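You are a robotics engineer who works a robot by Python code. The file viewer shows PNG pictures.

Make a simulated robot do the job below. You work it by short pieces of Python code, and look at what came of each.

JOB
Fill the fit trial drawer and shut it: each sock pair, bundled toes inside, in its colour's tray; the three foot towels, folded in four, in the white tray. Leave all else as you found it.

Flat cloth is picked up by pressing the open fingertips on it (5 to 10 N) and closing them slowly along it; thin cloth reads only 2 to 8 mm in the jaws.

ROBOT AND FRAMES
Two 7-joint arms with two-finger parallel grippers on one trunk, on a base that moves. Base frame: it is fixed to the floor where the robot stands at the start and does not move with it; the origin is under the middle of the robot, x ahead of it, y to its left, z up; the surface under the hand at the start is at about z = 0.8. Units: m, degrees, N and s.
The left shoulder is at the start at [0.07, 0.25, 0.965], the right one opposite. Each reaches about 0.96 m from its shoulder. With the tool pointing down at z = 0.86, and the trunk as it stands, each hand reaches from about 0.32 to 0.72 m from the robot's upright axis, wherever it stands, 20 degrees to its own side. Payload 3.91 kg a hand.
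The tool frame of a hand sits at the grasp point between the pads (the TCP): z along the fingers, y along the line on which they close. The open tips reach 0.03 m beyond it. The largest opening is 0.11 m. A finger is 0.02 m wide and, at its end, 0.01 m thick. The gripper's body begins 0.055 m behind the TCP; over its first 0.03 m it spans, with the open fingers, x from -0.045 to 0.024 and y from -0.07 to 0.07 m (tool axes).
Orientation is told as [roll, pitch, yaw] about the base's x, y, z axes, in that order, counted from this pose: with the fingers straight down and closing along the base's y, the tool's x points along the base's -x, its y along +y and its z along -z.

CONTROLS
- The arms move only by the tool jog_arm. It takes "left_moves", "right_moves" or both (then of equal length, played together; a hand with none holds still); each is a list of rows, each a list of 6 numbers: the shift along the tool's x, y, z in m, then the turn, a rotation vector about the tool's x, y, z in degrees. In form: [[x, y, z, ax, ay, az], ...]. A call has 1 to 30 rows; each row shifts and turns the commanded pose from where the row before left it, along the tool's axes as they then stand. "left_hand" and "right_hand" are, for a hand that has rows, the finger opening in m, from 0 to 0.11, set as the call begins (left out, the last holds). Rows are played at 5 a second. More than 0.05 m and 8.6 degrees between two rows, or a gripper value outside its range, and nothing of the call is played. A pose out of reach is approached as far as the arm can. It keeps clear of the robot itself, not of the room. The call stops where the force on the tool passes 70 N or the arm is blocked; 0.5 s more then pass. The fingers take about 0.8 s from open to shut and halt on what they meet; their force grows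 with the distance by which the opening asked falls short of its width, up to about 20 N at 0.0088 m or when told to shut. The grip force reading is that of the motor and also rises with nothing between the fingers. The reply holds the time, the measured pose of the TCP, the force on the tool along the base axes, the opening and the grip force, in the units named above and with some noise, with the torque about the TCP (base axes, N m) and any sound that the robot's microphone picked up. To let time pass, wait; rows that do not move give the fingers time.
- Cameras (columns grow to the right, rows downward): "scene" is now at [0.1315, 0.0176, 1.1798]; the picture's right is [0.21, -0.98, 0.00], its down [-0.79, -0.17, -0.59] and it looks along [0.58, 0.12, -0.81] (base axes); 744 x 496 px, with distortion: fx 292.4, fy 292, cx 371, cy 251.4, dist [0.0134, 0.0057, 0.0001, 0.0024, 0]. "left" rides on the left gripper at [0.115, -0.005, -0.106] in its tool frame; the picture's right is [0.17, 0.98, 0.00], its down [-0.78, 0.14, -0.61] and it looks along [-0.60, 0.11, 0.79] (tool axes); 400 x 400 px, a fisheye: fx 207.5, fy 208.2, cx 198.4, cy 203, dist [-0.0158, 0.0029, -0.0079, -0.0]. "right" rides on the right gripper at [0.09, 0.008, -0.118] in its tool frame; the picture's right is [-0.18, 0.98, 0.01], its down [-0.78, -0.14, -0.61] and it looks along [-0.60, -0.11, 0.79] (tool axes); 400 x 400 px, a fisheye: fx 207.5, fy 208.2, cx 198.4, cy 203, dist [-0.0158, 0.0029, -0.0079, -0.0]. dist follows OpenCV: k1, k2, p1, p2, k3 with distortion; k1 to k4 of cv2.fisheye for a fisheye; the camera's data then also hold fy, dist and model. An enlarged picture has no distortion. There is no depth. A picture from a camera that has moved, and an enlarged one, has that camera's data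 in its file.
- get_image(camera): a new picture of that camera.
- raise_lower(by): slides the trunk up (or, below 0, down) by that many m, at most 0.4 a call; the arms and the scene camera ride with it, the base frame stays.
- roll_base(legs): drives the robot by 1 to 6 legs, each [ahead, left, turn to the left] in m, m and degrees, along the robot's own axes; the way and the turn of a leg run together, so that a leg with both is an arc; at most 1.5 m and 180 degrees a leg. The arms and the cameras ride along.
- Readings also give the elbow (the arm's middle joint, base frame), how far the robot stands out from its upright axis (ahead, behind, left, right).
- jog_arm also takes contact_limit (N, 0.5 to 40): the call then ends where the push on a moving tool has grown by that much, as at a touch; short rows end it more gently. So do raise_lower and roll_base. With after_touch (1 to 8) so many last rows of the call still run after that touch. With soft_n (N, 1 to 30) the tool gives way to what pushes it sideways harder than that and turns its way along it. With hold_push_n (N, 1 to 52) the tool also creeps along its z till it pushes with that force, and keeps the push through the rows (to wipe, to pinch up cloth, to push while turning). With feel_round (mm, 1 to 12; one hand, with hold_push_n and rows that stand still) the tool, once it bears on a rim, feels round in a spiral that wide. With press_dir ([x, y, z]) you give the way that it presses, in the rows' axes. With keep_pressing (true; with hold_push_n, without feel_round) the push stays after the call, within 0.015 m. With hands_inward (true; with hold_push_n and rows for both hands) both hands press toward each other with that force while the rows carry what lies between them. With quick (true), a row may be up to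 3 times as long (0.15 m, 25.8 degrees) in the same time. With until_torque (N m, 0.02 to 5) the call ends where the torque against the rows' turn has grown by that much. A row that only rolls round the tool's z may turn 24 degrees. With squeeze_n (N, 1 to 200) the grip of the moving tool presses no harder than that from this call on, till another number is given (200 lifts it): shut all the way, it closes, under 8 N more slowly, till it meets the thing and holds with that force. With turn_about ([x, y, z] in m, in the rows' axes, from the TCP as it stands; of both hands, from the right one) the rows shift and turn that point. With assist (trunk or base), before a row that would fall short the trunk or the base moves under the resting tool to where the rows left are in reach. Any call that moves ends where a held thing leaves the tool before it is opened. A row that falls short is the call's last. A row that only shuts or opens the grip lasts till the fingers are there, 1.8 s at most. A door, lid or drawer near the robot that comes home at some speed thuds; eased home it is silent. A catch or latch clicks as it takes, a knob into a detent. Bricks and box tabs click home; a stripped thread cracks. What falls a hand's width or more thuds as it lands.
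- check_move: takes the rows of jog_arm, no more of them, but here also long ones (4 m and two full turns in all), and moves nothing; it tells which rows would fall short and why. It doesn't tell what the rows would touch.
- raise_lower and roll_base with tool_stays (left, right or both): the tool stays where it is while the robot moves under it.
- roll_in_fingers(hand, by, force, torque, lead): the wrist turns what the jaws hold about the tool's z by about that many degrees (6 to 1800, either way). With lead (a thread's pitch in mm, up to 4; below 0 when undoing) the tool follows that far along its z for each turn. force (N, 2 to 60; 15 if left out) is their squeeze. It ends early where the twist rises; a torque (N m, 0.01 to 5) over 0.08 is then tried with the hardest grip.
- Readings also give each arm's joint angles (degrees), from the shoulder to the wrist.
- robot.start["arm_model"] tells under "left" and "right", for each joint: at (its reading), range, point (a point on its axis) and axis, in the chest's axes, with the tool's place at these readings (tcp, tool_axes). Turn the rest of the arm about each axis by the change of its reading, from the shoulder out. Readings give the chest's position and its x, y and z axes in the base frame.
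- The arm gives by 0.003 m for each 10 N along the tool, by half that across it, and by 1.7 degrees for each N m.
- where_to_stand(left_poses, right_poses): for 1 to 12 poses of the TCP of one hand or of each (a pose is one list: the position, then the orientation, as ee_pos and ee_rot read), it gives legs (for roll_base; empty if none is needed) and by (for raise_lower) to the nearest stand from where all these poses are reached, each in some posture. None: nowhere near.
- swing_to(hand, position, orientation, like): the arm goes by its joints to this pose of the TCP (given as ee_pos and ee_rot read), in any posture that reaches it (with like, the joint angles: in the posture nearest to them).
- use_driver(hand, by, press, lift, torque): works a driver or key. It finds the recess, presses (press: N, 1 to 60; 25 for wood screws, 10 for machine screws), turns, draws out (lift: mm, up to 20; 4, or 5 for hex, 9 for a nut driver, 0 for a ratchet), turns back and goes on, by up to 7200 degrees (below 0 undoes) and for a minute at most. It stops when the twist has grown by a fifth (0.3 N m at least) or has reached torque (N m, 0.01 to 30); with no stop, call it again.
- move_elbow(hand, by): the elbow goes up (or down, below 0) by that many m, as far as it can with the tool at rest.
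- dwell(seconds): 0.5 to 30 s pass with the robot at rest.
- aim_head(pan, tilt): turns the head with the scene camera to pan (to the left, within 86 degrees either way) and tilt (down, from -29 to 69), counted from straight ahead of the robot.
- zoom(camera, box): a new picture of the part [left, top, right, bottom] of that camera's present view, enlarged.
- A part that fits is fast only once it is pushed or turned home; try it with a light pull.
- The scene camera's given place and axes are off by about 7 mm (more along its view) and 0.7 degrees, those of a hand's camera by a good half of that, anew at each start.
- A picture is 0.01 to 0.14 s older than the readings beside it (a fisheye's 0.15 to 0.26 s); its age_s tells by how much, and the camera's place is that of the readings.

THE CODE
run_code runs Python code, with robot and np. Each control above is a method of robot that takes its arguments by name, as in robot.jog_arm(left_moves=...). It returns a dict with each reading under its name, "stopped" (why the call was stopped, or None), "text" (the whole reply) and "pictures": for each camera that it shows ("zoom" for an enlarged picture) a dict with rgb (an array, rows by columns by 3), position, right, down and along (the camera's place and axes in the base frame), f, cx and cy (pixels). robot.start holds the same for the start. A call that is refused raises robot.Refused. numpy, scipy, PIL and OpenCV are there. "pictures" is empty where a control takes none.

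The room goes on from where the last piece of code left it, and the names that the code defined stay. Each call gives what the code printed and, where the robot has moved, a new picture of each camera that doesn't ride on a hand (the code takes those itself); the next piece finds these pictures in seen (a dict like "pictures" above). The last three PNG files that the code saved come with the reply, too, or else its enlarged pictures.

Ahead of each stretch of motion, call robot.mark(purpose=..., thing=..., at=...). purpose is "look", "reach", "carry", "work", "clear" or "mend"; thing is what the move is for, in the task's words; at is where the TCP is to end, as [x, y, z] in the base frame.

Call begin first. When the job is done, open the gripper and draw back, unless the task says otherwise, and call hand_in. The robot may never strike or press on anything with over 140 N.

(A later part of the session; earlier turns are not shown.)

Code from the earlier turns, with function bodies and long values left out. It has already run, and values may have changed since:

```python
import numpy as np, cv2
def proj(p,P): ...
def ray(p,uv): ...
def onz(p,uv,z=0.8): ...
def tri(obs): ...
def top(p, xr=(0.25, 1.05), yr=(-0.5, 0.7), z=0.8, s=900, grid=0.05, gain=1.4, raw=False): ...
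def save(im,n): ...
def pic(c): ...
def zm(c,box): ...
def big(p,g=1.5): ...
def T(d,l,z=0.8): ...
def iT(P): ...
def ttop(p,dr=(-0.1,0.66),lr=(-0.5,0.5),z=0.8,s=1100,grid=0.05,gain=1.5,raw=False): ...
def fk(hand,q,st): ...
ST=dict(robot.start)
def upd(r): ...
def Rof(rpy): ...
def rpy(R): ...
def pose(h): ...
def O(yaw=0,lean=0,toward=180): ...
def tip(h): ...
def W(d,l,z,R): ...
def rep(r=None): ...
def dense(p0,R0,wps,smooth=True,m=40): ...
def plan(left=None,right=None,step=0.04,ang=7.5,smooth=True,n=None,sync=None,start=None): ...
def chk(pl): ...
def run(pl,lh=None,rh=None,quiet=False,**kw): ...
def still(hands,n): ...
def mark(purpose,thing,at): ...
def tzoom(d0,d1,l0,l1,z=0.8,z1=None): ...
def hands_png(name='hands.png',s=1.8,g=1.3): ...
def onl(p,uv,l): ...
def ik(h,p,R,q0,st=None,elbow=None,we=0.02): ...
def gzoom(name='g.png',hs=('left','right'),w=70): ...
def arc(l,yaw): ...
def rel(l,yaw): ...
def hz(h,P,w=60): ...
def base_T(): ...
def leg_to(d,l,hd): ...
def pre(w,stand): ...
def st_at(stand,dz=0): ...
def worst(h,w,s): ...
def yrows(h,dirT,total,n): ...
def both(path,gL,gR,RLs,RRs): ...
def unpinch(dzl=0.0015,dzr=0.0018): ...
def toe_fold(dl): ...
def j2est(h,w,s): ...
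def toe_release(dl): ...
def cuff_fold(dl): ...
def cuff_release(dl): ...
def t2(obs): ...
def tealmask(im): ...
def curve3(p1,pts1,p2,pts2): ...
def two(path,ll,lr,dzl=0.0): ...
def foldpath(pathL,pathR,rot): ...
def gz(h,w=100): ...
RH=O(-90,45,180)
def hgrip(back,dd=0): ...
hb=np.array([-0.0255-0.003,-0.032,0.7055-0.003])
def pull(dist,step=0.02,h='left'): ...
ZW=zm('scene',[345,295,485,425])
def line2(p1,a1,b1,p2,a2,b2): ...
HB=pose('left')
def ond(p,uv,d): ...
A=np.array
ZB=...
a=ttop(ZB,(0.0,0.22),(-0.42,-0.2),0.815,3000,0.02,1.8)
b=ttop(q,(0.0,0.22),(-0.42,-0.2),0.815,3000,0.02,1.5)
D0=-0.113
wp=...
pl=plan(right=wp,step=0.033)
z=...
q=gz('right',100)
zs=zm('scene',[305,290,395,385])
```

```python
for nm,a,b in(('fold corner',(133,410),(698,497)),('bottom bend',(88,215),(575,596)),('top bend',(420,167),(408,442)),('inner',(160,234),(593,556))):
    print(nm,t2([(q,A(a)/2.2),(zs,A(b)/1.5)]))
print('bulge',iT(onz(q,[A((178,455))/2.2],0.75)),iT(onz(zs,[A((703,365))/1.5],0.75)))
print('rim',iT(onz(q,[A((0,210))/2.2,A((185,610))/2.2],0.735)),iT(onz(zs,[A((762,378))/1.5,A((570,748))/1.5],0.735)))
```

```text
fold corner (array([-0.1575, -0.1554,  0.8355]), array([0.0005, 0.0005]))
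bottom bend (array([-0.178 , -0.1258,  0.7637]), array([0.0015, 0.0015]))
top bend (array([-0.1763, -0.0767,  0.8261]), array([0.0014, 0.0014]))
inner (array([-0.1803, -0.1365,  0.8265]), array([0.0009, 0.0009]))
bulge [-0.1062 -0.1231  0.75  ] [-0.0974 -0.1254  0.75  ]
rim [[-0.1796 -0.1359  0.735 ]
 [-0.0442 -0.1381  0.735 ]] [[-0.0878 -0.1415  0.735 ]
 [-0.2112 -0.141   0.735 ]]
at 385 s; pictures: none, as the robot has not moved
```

```python
wp=[W(D0,-0.095,0.80,O(0,42,270)),W(D0,-0.11,0.785,O(0,43,270)),W(D0,-0.16,0.774,O(0,43,270)),W(D0,-0.215,0.764,O(0,39,270)),W(D0,-0.25,0.748,O(0,32,270)),W(D0,-0.273,0.730,O(0,23,270))]
pl=plan(right=wp,step=0.02,ang=5)
if chk(pl):
    r=run(pl)
    z=zm('scene',[330,300,480,425]); save(big(z,1.4),'a.png')
    gzoom('g.png',('right',),100)
    z=hz('left',T(-0.125,-0.22,0.72),40); save(cv2.resize(big(z,1.6),None,fx=2,fy=2,interpolation=cv2.INTER_CUBIC),'b.png')
```

```text
check 13 rows: every row is in reach
left tip [-0.1299  0.1505  0.8096] rpyT [0.3 2.8 0.1] gap 0.0275 gf 0.0 F [0.1, -0.3, 0.1] elb [-0.4307  0.3365  1.1099] q [35.8, 66.9, -62.1, 118.4, 63.1, -81.6, 34.0]
right tip [-0.1124 -0.2729  0.7314] rpyT [22.9 -0.2  0.2] gap 0.0113 gf 13.8 F [0.3, 1.0, 0.7] elb [-0.0526 -0.7179  1.01  ] q [40.9, 42.3, -94.4, 123.3, 32.6, -58.4, 103.7]
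t 388.2 base [-0.4446 -0.3001] 14.9 chest z 1.2444
  > right joints allow a turn about the tool's z of: [140.0, -330.0]
at 388 s; pictures: scene, a.png, g.png, b.png
```

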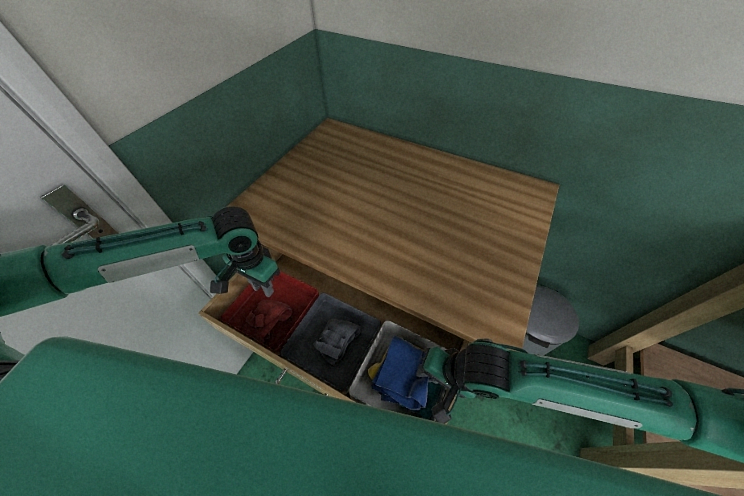

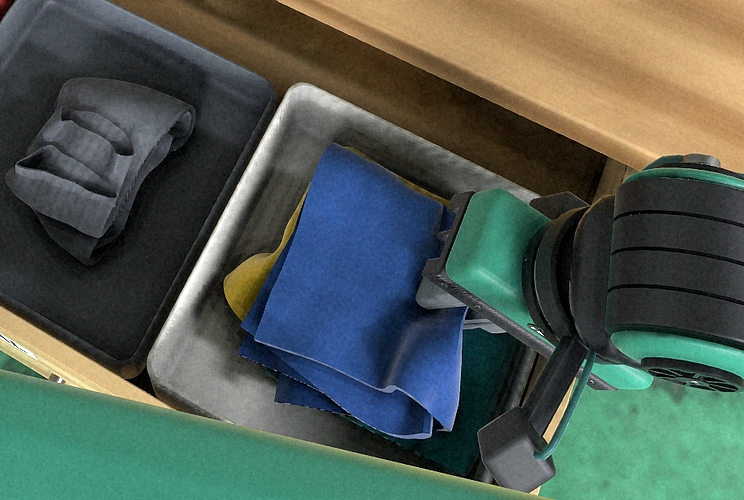

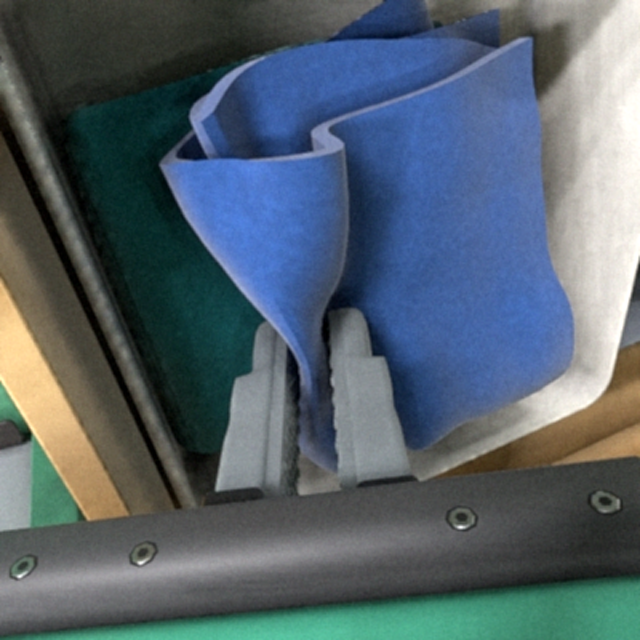

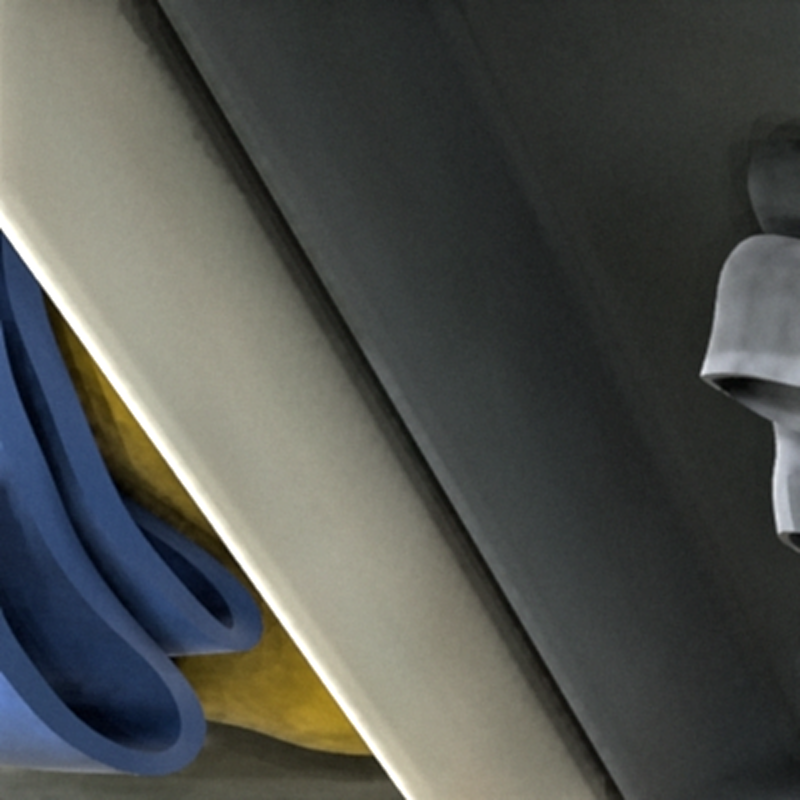

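```python
wp=[W(D0,-0.281,0.735,O(0,23,270)),W(D0,-0.294,0.752,O(0,23,270)),W(D0,-0.303,0.79,O(0,22,270)),W(-0.08,-0.305,0.865,O(0,15,270))]
pl=plan(right=wp,step=0.025,ang=5)
pl['right_moves']=[[0.]*6]+pl['right_moves']
mark('clear','blue foot towel',wp[-1][0])
r=run(pl,rh=0.032)
ZW=zm('scene',[340,300,490,425]); save(big(ZW,1.5),'a.png')
ZR=hz('right',T(-0.12,-0.235,0.70),70); save(cv2.resize(big(ZR,1.3),None,fx=2.2,fy=2.2,interpolation=cv2.INTER_CUBIC),'g.png')
z=hz('left',T(-0.125,-0.24,0.73),40); save(cv2.resize(big(z,1.6),None,fx=2,fy=2,interpolation=cv2.INTER_CUBIC),'b.png')
```

```text
left tip [-0.1301  0.1504  0.8098] rpyT [0.3 2.8 0.1] gap 0.0275 gf 0.0 F [-0.3, -0.3, 0.2] elb [-0.4307  0.3365  1.1099] q [35.8, 67.0, -62.1, 118.5, 63.1, -81.6, 34.0]
right tip [-0.08   -0.3056  0.8639] rpyT [15.   0.1 -0.1] gap 0.0322 gf 0.0 F [-0.2, 0.1, -0.1] elb [-0.0095 -0.7272  1.0788] q [55.1, 46.2, -87.3, 136.1, 53.4, -76.9, 104.4]
t 396.2 base [-0.4446 -0.3001] 14.9 chest z 1.2442
  > right joints allow a turn about the tool's z of: [110.0, -310.0]
at 396 s; pictures: scene, a.png, g.png, b.png
```

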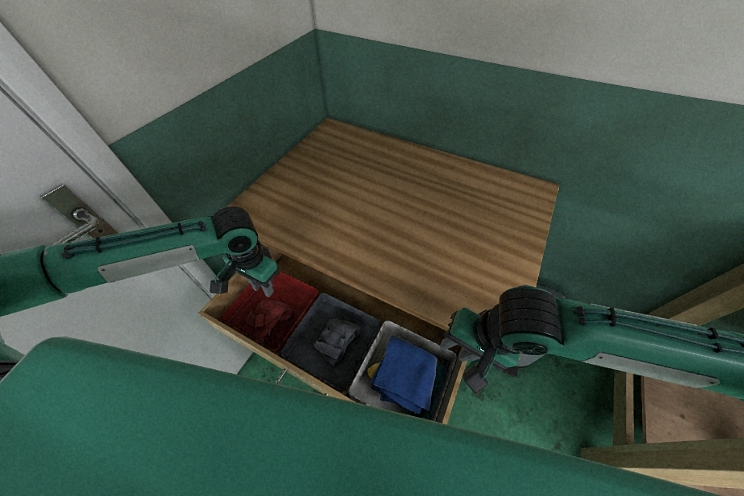

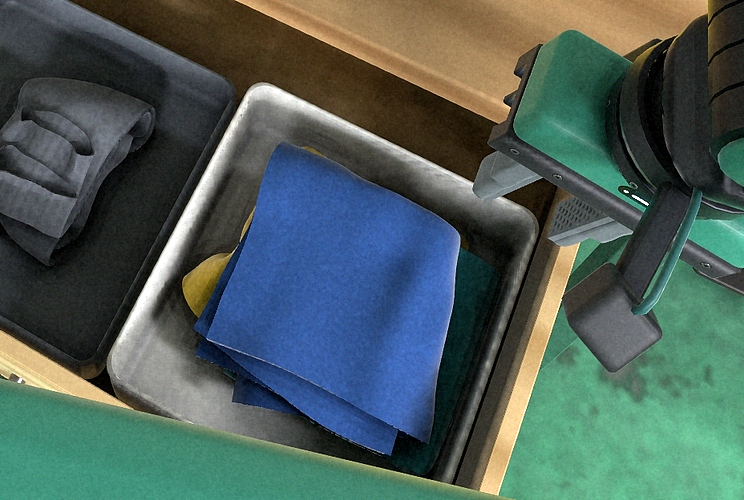

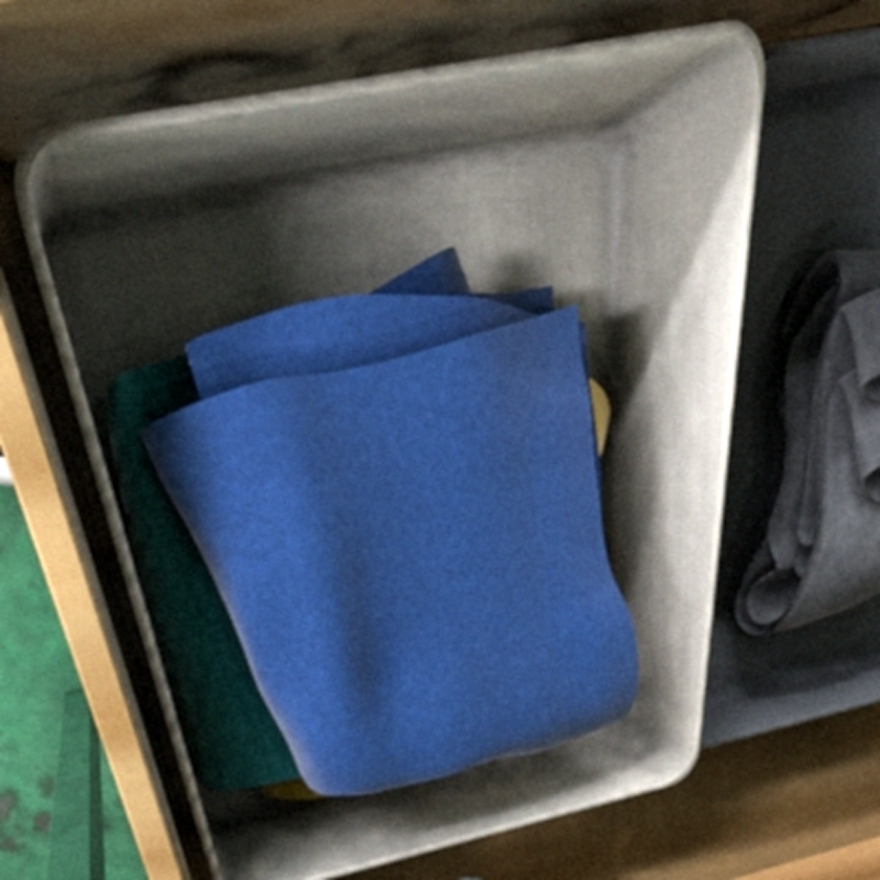

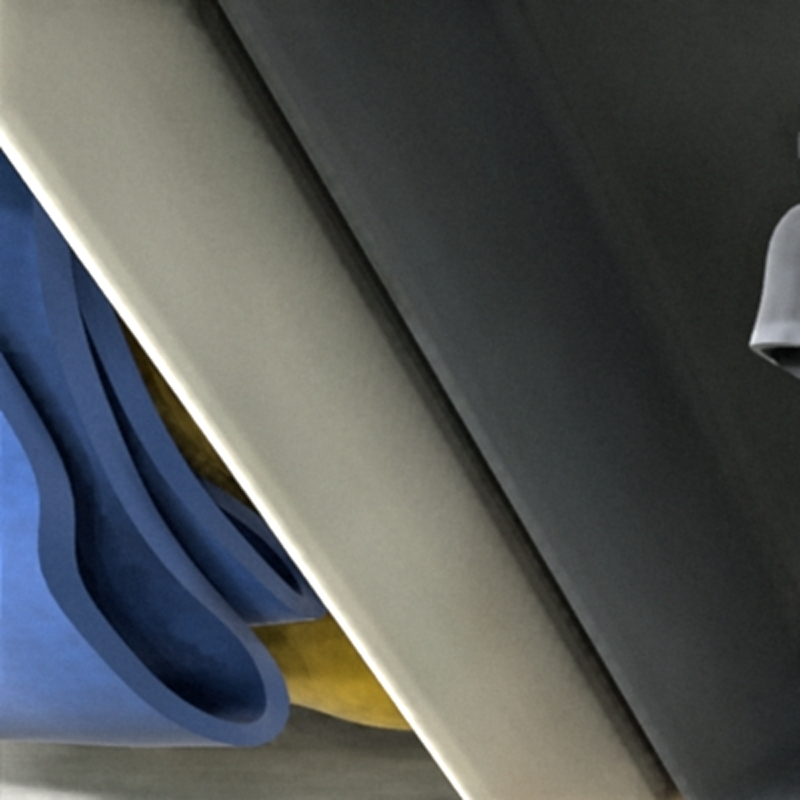

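```python
def gam(p,g=0.6,k=1.2): return np.clip(255*(p['rgb']/255.)**g*k,0,255).astype(np.uint8)
Z1=zm('scene',[362,350,440,422]); save(cv2.resize(gam(Z1),None,fx=1.8,fy=1.8,interpolation=cv2.INTER_CUBIC),'a.png')
Z2=hz('left',T(-0.085,-0.18,0.70),20); Z3=hz('right',T(-0.12,-0.315,0.69),45)
save(np.hstack([cv2.resize(gam(z),None,fx=1.8,fy=1.8,interpolation=cv2.INTER_CUBIC) for z in(Z2,Z3)]),'g.png')
save(np.hstack([ttop(ZW,(-0.25,-0.01),(-0.36,-0.11),0.69,2600,0.02,1.9),ttop(ZR,(-0.25,-0.01),(-0.36,-0.11),0.69,2600,0.02,1.5)]),'b.png')
```

```text
at 396 s; pictures: a.png, g.png, b.png
```

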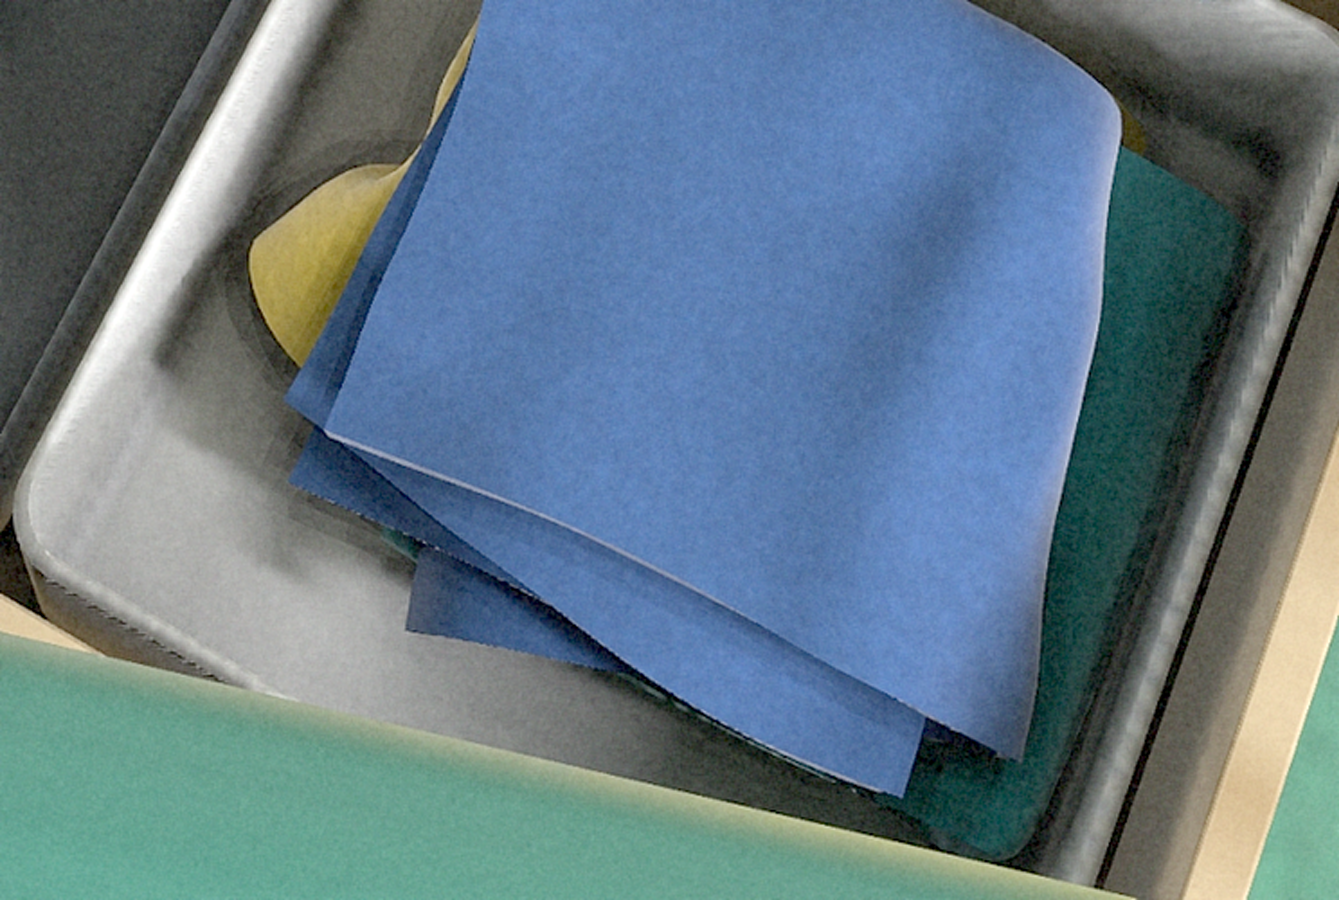

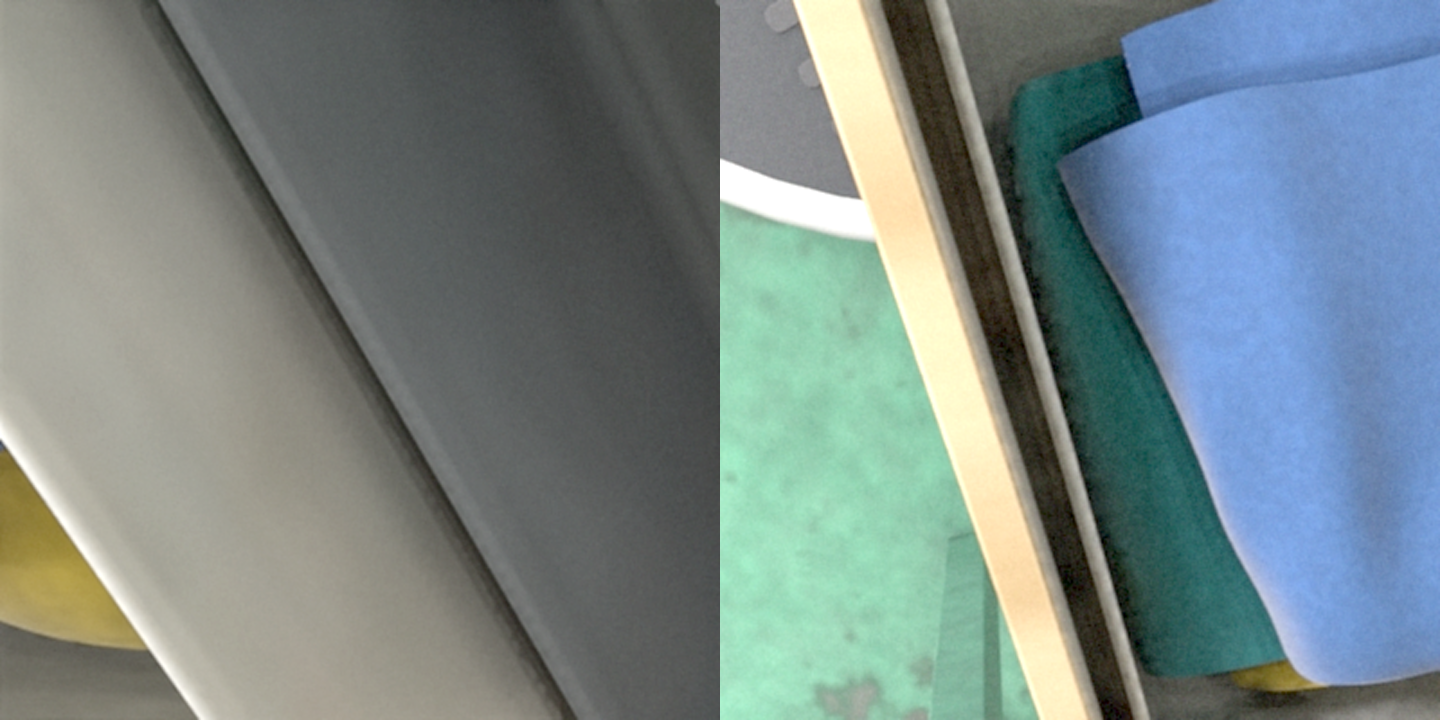

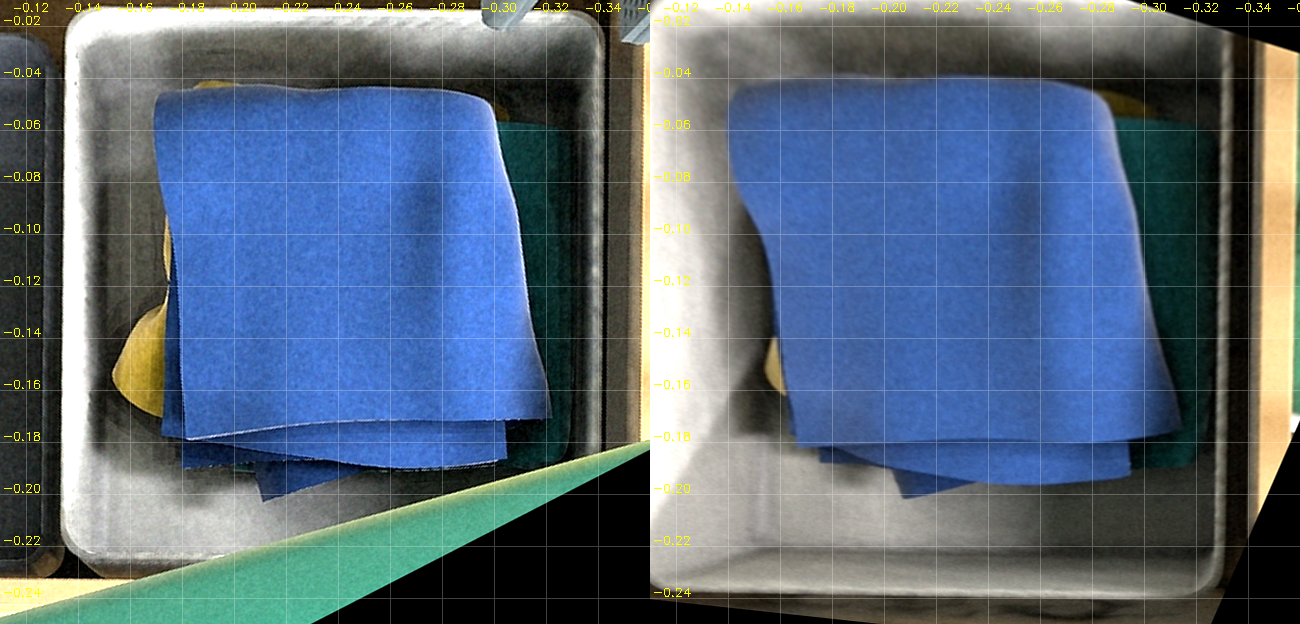

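```python
C={}
for nm,a,b in(('top',(325,433),(577,306)),('2nd',(287,401),(584,323)),('3rd',(290,483),(552,287)),('bottom',(406,631),(454,247)),('outer fold',(1022,760),(142,436)),('inner fold',(903,796),(186,346))):
    C[nm],res=t2([(Z1,A(a)/1.8),(ZR,A(b)/2.2)]); print(nm,C[nm],res)
ks=['top','2nd','3rd','bottom']
for i in range(4):
    print([round(float(np.linalg.norm((C[ks[i]]-C[k])[:2])),3) for k in ks],[round(float(np.linalg.norm((C[ks[i]]-C[k]))),3) for k in ks])
Z4=hz('right',T(-0.19,-0.20,0.69),25); save(cv2.resize(gam(Z4,0.8,1.1),None,fx=2,fy=2,interpolation=cv2.INTER_CUBIC),'g.png')
Z5=hz('left',T(-0.10,-0.22,0.76),42); save(cv2.resize(gam(Z5,0.7,1.2),None,fx=2,fy=2,interpolation=cv2.INTER_CUBIC),'a.png')
save(cv2.resize(big(pic('left'),1.4),None,fx=2,fy=2,interpolation=cv2.INTER_CUBIC),'b.png')
```

```text
top [-0.1825 -0.1837  0.7209] [0.0026 0.0026]
2nd [-0.1783 -0.1735  0.7064] [0.0022 0.0022]
3rd [-0.1891 -0.1796  0.6967] [0.0025 0.0025]
bottom [-0.2024 -0.2106  0.6963] [0.002 0.002]
outer fold [-0.1745 -0.3177  0.7193] [0.0026 0.0026]
inner fold [-0.191  -0.3005  0.7277] [0.0025 0.0025]
[0.0, 0.011, 0.008, 0.033] [0.0, 0.018, 0.025, 0.042]
[0.011, 0.0, 0.012, 0.044] [0.018, 0.0, 0.016, 0.045]
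[0.008, 0.012, 0.0, 0.034] [0.025, 0.016, 0.0, 0.034]
[0.033, 0.044, 0.034, 0.0] [0.042, 0.045, 0.034, 0.0]
at 396 s; pictures: g.png, a.png, b.png
```

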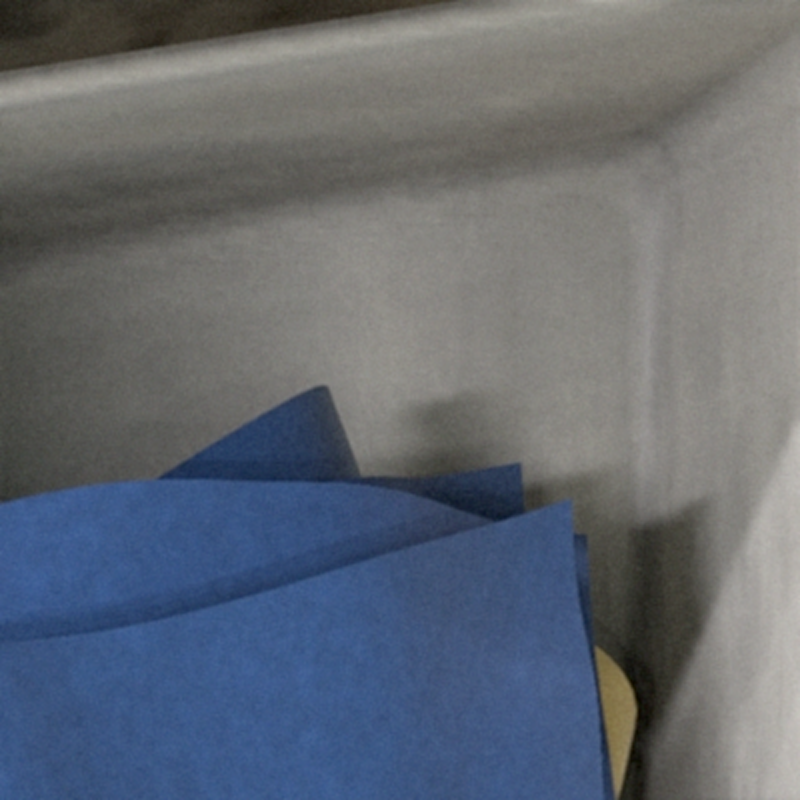

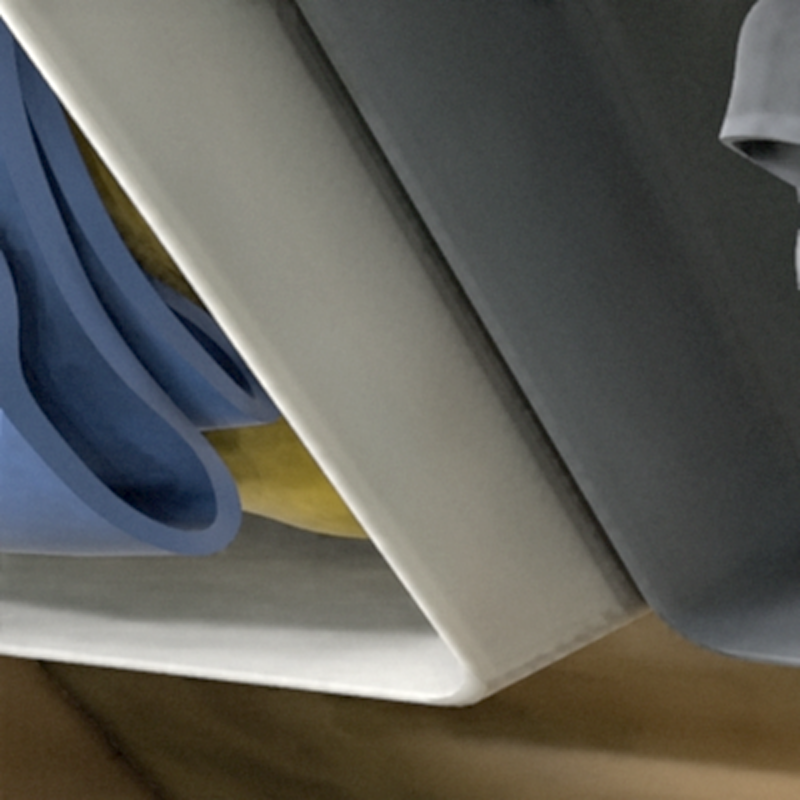

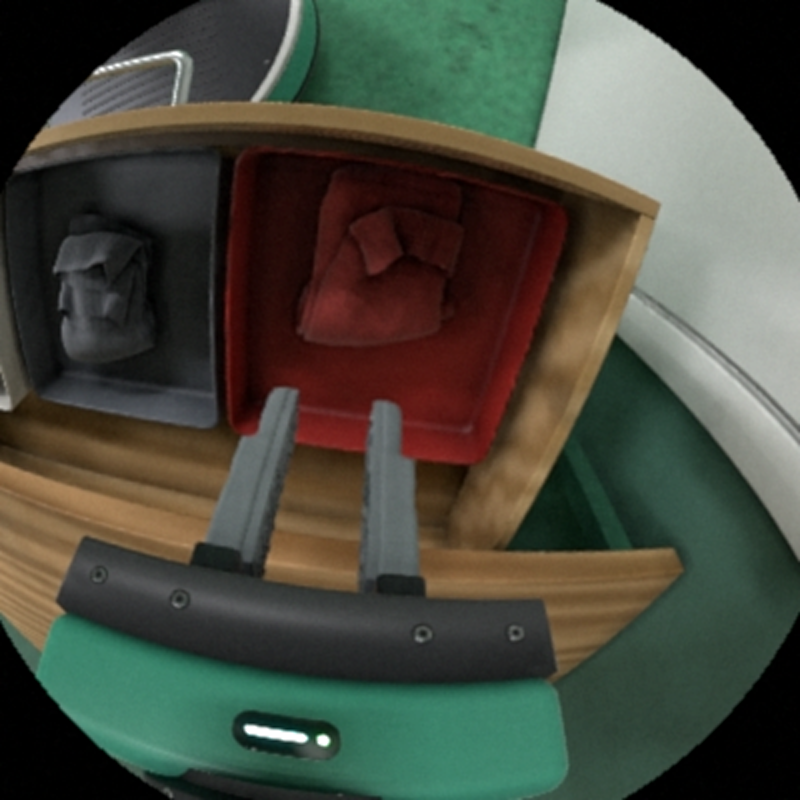

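```python
SS=zm('scene',[225,280,375,385]); save(cv2.resize(big(SS,1.9),None,fx=1.5,fy=1.5,interpolation=cv2.INTER_CUBIC),'b.png')
G1=hz('right',T(-0.125,-0.04,0.69),30); G2=hz('left',T(-0.125,-0.04,0.69),38)
save(np.hstack([cv2.resize(big(z,2.0),None,fx=1.8,fy=1.8,interpolation=cv2.INTER_CUBIC) for z in(G1,G2)]),'g.png')
G3=hz('right',T(-0.165,0.16,0.69),22); G4=hz('left',T(-0.165,0.16,0.69),52)
save(np.hstack([cv2.resize(big(z,2.0),None,fx=1.8,fy=1.8,interpolation=cv2.INTER_CUBIC) for z in(G3,G4)]),'a.png')
```

```text
at 396 s; pictures: b.png, g.png, a.png
```

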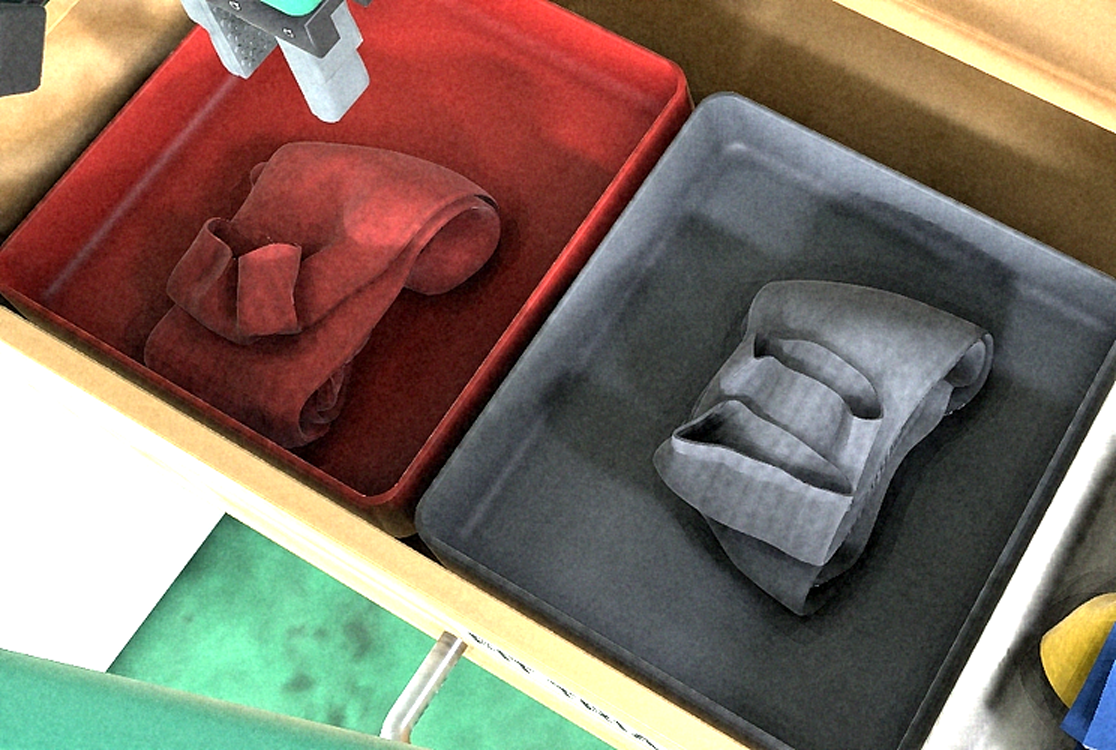

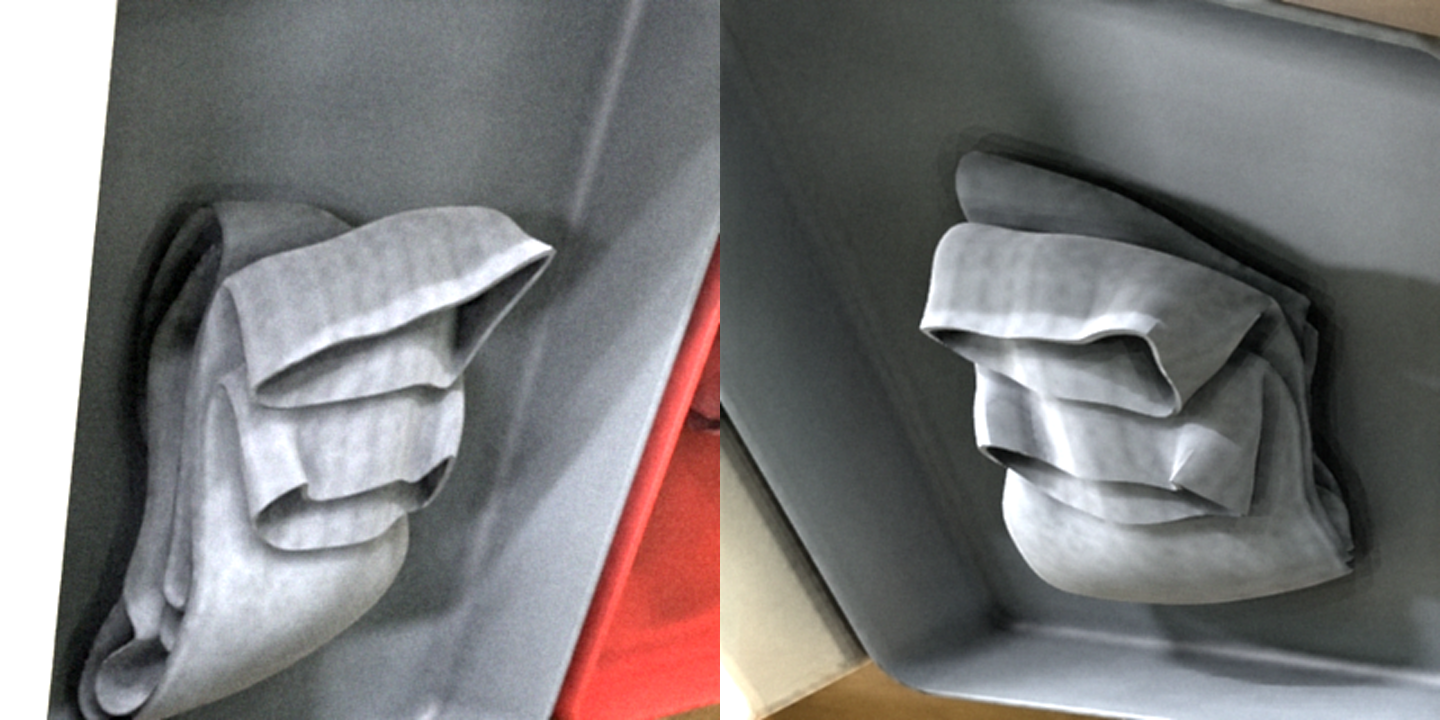

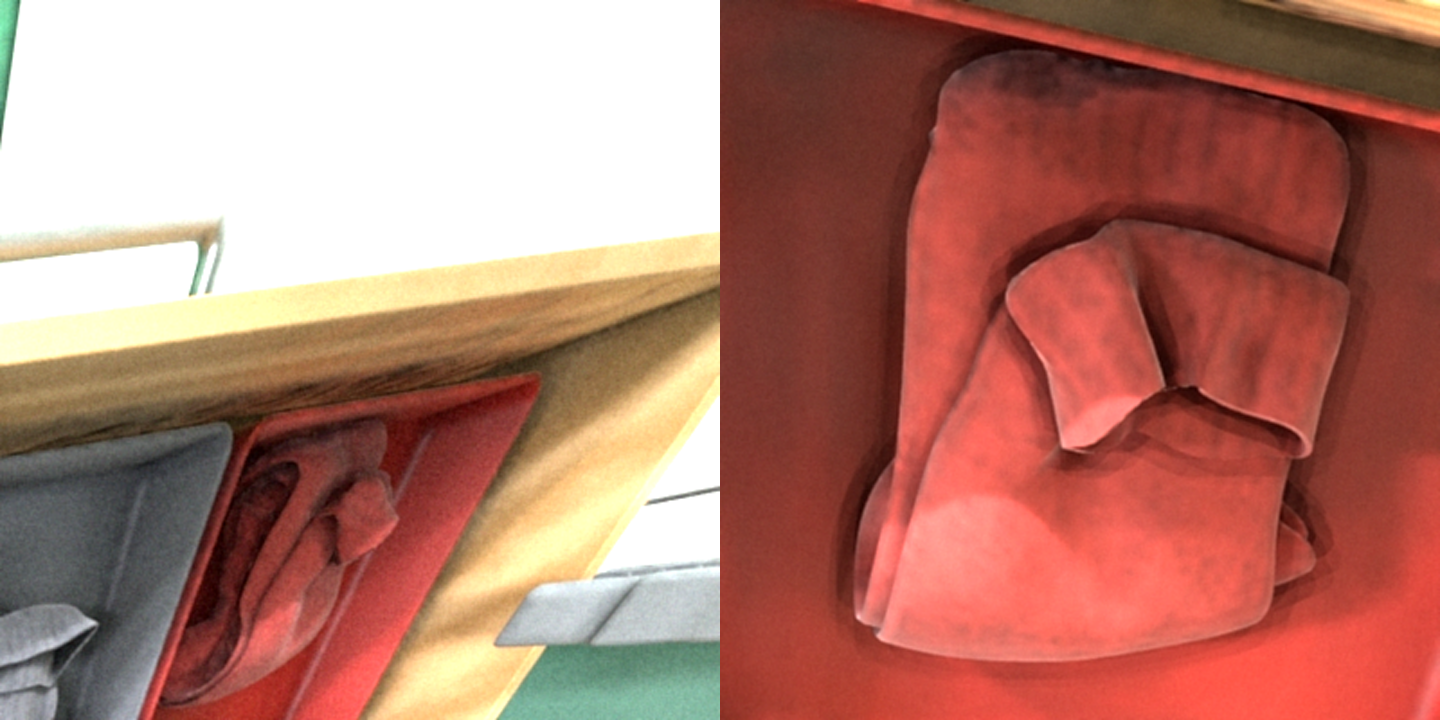

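```python
print('grey cuff',t2([(SS,A((673,437))/1.5),(G1,A((553,250))/1.8)]))
print('hb',hb,'HB tip',iT(HB[0]+0.03*HB[1][:,2]),iT(hgrip(0,-0.26)[0]+0.03*RH[:,2]))
q=hz('left',T(-0.289,-0.03,0.7025),70); im=cv2.resize(big(q,1.2),None,fx=2,fy=2,interpolation=cv2.INTER_CUBIC)
uv=((proj(q,[T(-0.289,l,0.7025) for l in(-0.09,-0.028,0.035)])+0.5)*2).astype(int)
for p_ in uv: cv2.circle(im,tuple(p_),4,(255,0,0),-1)
save(im,'g.png')
wpH=[W(-0.19,0.05,0.825,O(-45,5,0)),W(-0.265,-0.035,0.808,O(-85,9,0)),W(-0.30,-0.05,0.778,O(-90,8,0)),W(-0.312,-0.035,0.733,O(-90,18,180)),W(-0.304,-0.027,0.716,RH)]
pl=plan(left=wpH+[HB,W(-0.018,-0.031,0.690,RH)],step=0.035,ang=8); chk(pl)
```

```text
grey cuff (array([-0.1597, -0.0099,  0.728 ]), array([0.0022, 0.0022]))
hb [-0.0285 -0.032   0.7025] HB tip [-0.278  -0.027   0.6899] [-0.2772 -0.032   0.6912]
check 29 rows: every row is in reach
at 396 s; pictures: scene, g.png
```

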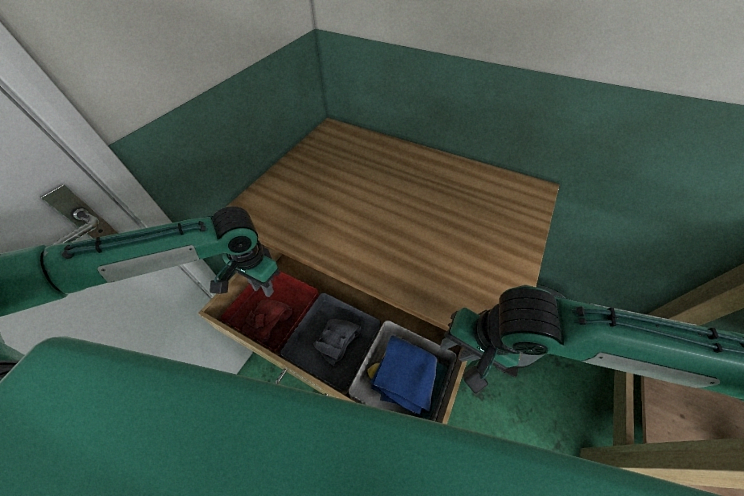

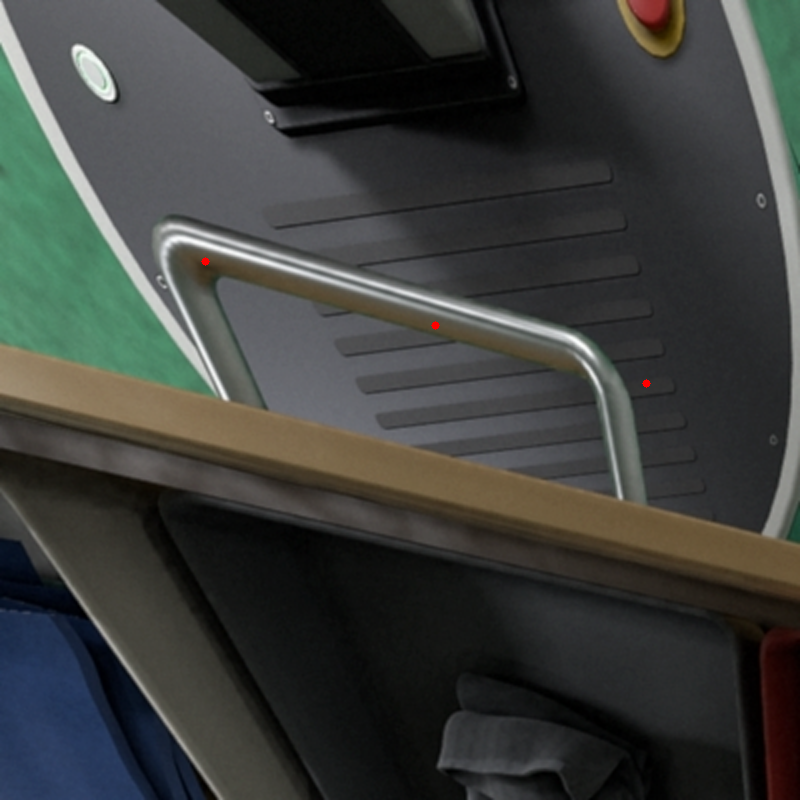

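```python
mark('reach','fit trial drawer handle',HB[0])
r=run(plan(left=wpH,step=0.035,ang=8),lh=0.036)
q=gz('left',70); im=cv2.resize(big(q,1.3),None,fx=2,fy=2,interpolation=cv2.INTER_CUBIC)
uv=((proj(q,[T(-0.289,l,0.7025) for l in(-0.09,-0.06,-0.028,0.0,0.03)])+0.5)*2).astype(int)
for p_ in uv: cv2.circle(im,tuple(p_),4,(255,0,0),-1)
save(im,'g.png')
```

```text
left tip [-0.3035 -0.028   0.7167] rpyT [ 44.9  -0.4 -90.1] gap 0.0354 gf 0.1 F [0.2, 0.1, 0.4] elb [-0.5204  0.2962  1.0428] q [4.0, 62.5, -97.2, 128.3, -52.3, -65.6, 11.0]
right tip [-0.0795 -0.3052  0.8638] rpyT [15.   0.1 -0.1] gap 0.0322 gf 0.1 F [-0.4, -0.4, 0.0] elb [-0.0101 -0.7262  1.079 ] q [55.1, 46.1, -87.3, 135.8, 53.5, -76.8, 104.2]
t 400.7 base [-0.4446 -0.3001] 14.9 chest z 1.2447
  > left joints allow a turn about the tool's z of: [200.0, -170.0]
at 401 s; pictures: scene, g.png
```

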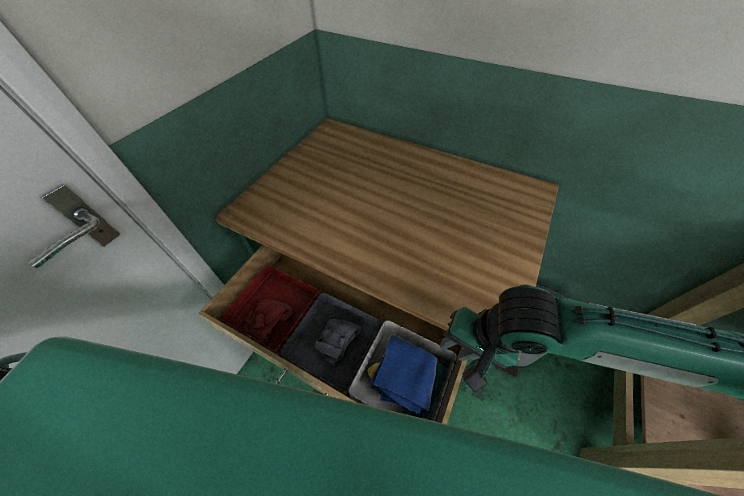

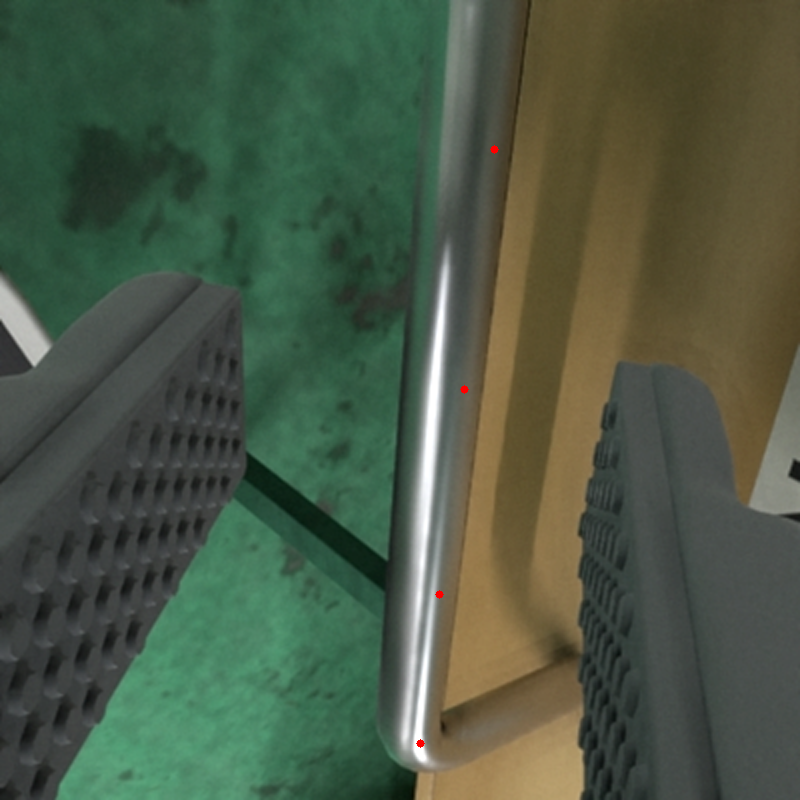

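```python
r=run(plan(left=[HB],step=0.02),quiet=True)
r=run(still(['left'],2),lh=0.0,squeeze_n=200)
if 0.005<ST['left_finger_gap']<0.016:
    mark('work','fit trial drawer: shut it',W(-0.018,-0.031,0.690,RH)[0])
    r=run(plan(left=[W(-0.038,-0.0307,0.690,RH)],step=0.018),soft_n=6)
    z=hz('right',T(-0.01,-0.2,0.75),110); save(cv2.resize(big(z,1.2),None,fx=2,fy=2,interpolation=cv2.INTER_CUBIC),'g.png')
```

```text
left tip [-0.278  -0.0265  0.6904] rpyT [ 45.2   0.2 -89.1] gap 0.0099 gf 20.4 F [0.5, -0.2, 3.1] elb [-0.5051  0.287   1.024 ] q [7.0, 59.2, -96.7, 123.7, -49.2, -64.6, 11.6]
right tip [-0.0797 -0.3053  0.8637] rpyT [15.   0.1 -0.1] gap 0.0322 gf 0.1 F [-0.2, -0.1, -0.4] elb [-0.0101 -0.7262  1.079 ] q [55.1, 46.1, -87.2, 135.8, 53.5, -76.8, 104.2]
t 402.4 base [-0.4446 -0.3001] 14.9 chest z 1.2445
  > left joints allow a turn about the tool's z of: [200.0, -320.0]
left tip [-0.0385 -0.0303  0.6904] rpyT [ 44.8  -0.1 -89.7] gap 0.0099 gf 20.0 F [-1.6, 4.9, 2.8] elb [-0.3817  0.2579  0.985 ] q [27.4, 45.8, -85.2, 111.4, -15.0, -55.1, -7.6]
right tip [-0.0796 -0.3052  0.8638] rpyT [15.   0.1 -0.1] gap 0.0322 gf 0.0 F [0.0, -0.1, -0.3] elb [-0.0101 -0.7262  1.079 ] q [55.1, 46.1, -87.3, 135.9, 53.4, -76.9, 104.3]
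t 405.8 base [-0.4446 -0.3001] 14.9 chest z 1.2444
  > left joints allow a turn about the tool's z of: [210.0, -250.0]
at 406 s; pictures: scene, g.png
```

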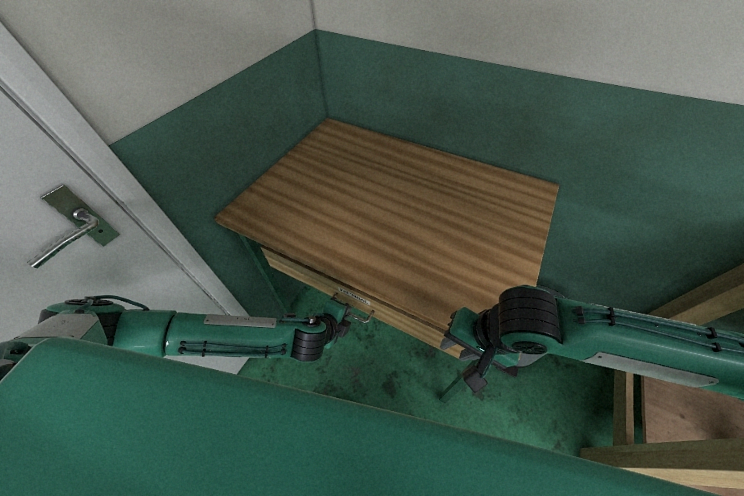

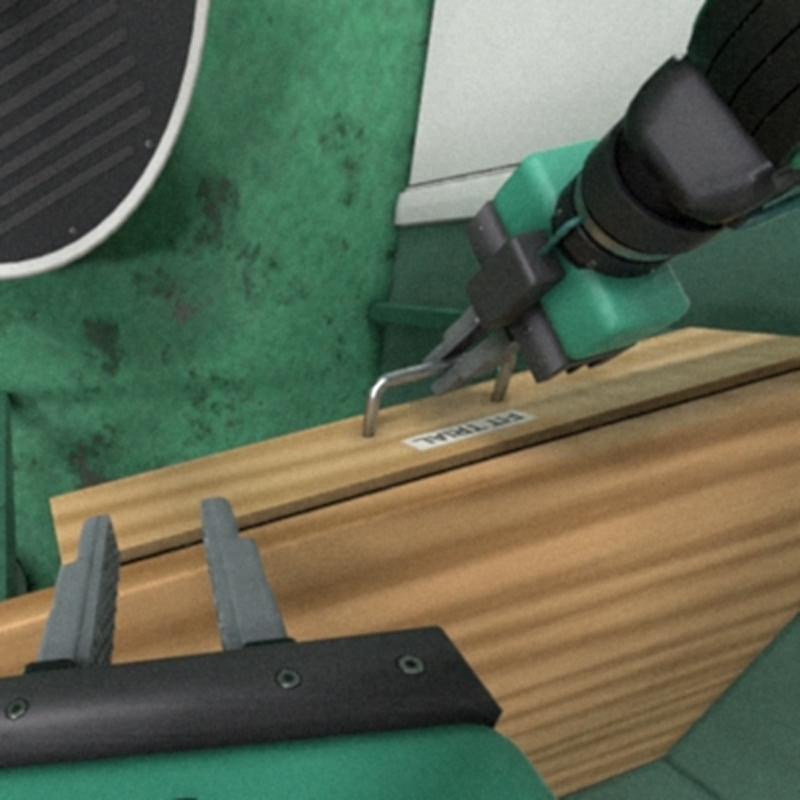

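```python
r=run(plan(left=[W(-0.011,-0.0308,0.690,RH)],step=0.004),contact_limit=9)
print(r['text'][-400:])
z=zm('scene',[240,230,480,380]); save(big(z,1.6),'a.png')
```

```text
STOPPED: stopped in row 8 (left hand): the force on the tool changed by as much as was asked; the commanded pose now lies on the row's line, as far along as the tool got
left tip [-0.018  -0.0306  0.6903] rpyT [ 45.   -0.1 -89.8] gap 0.0099 gf 19.9 F [-1.5, 3.5, 2.9] elb [-0.3692  0.2531  0.9829] q [28.7, 44.3, -84.4, 109.2, -13.1, -54.0, -8.9]
right tip [-0.0798 -0.3053  0.864 ] rpyT [15.   0.1 -0.1] gap 0.0322 gf 0.1 F [-0.1, -0.1, -0.1] elb [-0.0097 -0.727   1.0789] q [55.1, 46.1, -87.3, 136.0, 53.4, -76.9, 104.3]
t 408.0 base [-0.4445 -0.3001] 14.9 chest z 1.2444
  > left joints allow a turn about the tool's z of: [210.0, -240.0]
  > heard: thud
  > stopped in row 8 (left hand): the force on the tool changed by as much as was asked; the commanded pose now lies on the row's line, as far along as the tool got
eading: [-0.0099, 0.0843, -5.8]
stands out: [0.5, 0.29, 0.59, 0.59]
chest position: [-0.0075, 0.0844, 1.2444]
chest axes: [[0.9951, -0.099, -0.0023], [0.099, 0.9951, -0.0004], [0.0023, 0.0002, 1.0]]
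head pan, tilt: [12.2, 53.7]
heard: thud
stopped in row 8 (left hand): the force on the tool changed by as much as was asked; the commanded pose now lies on the row's line, as far along as the tool got
at 408 s; pictures: scene, a.png
```

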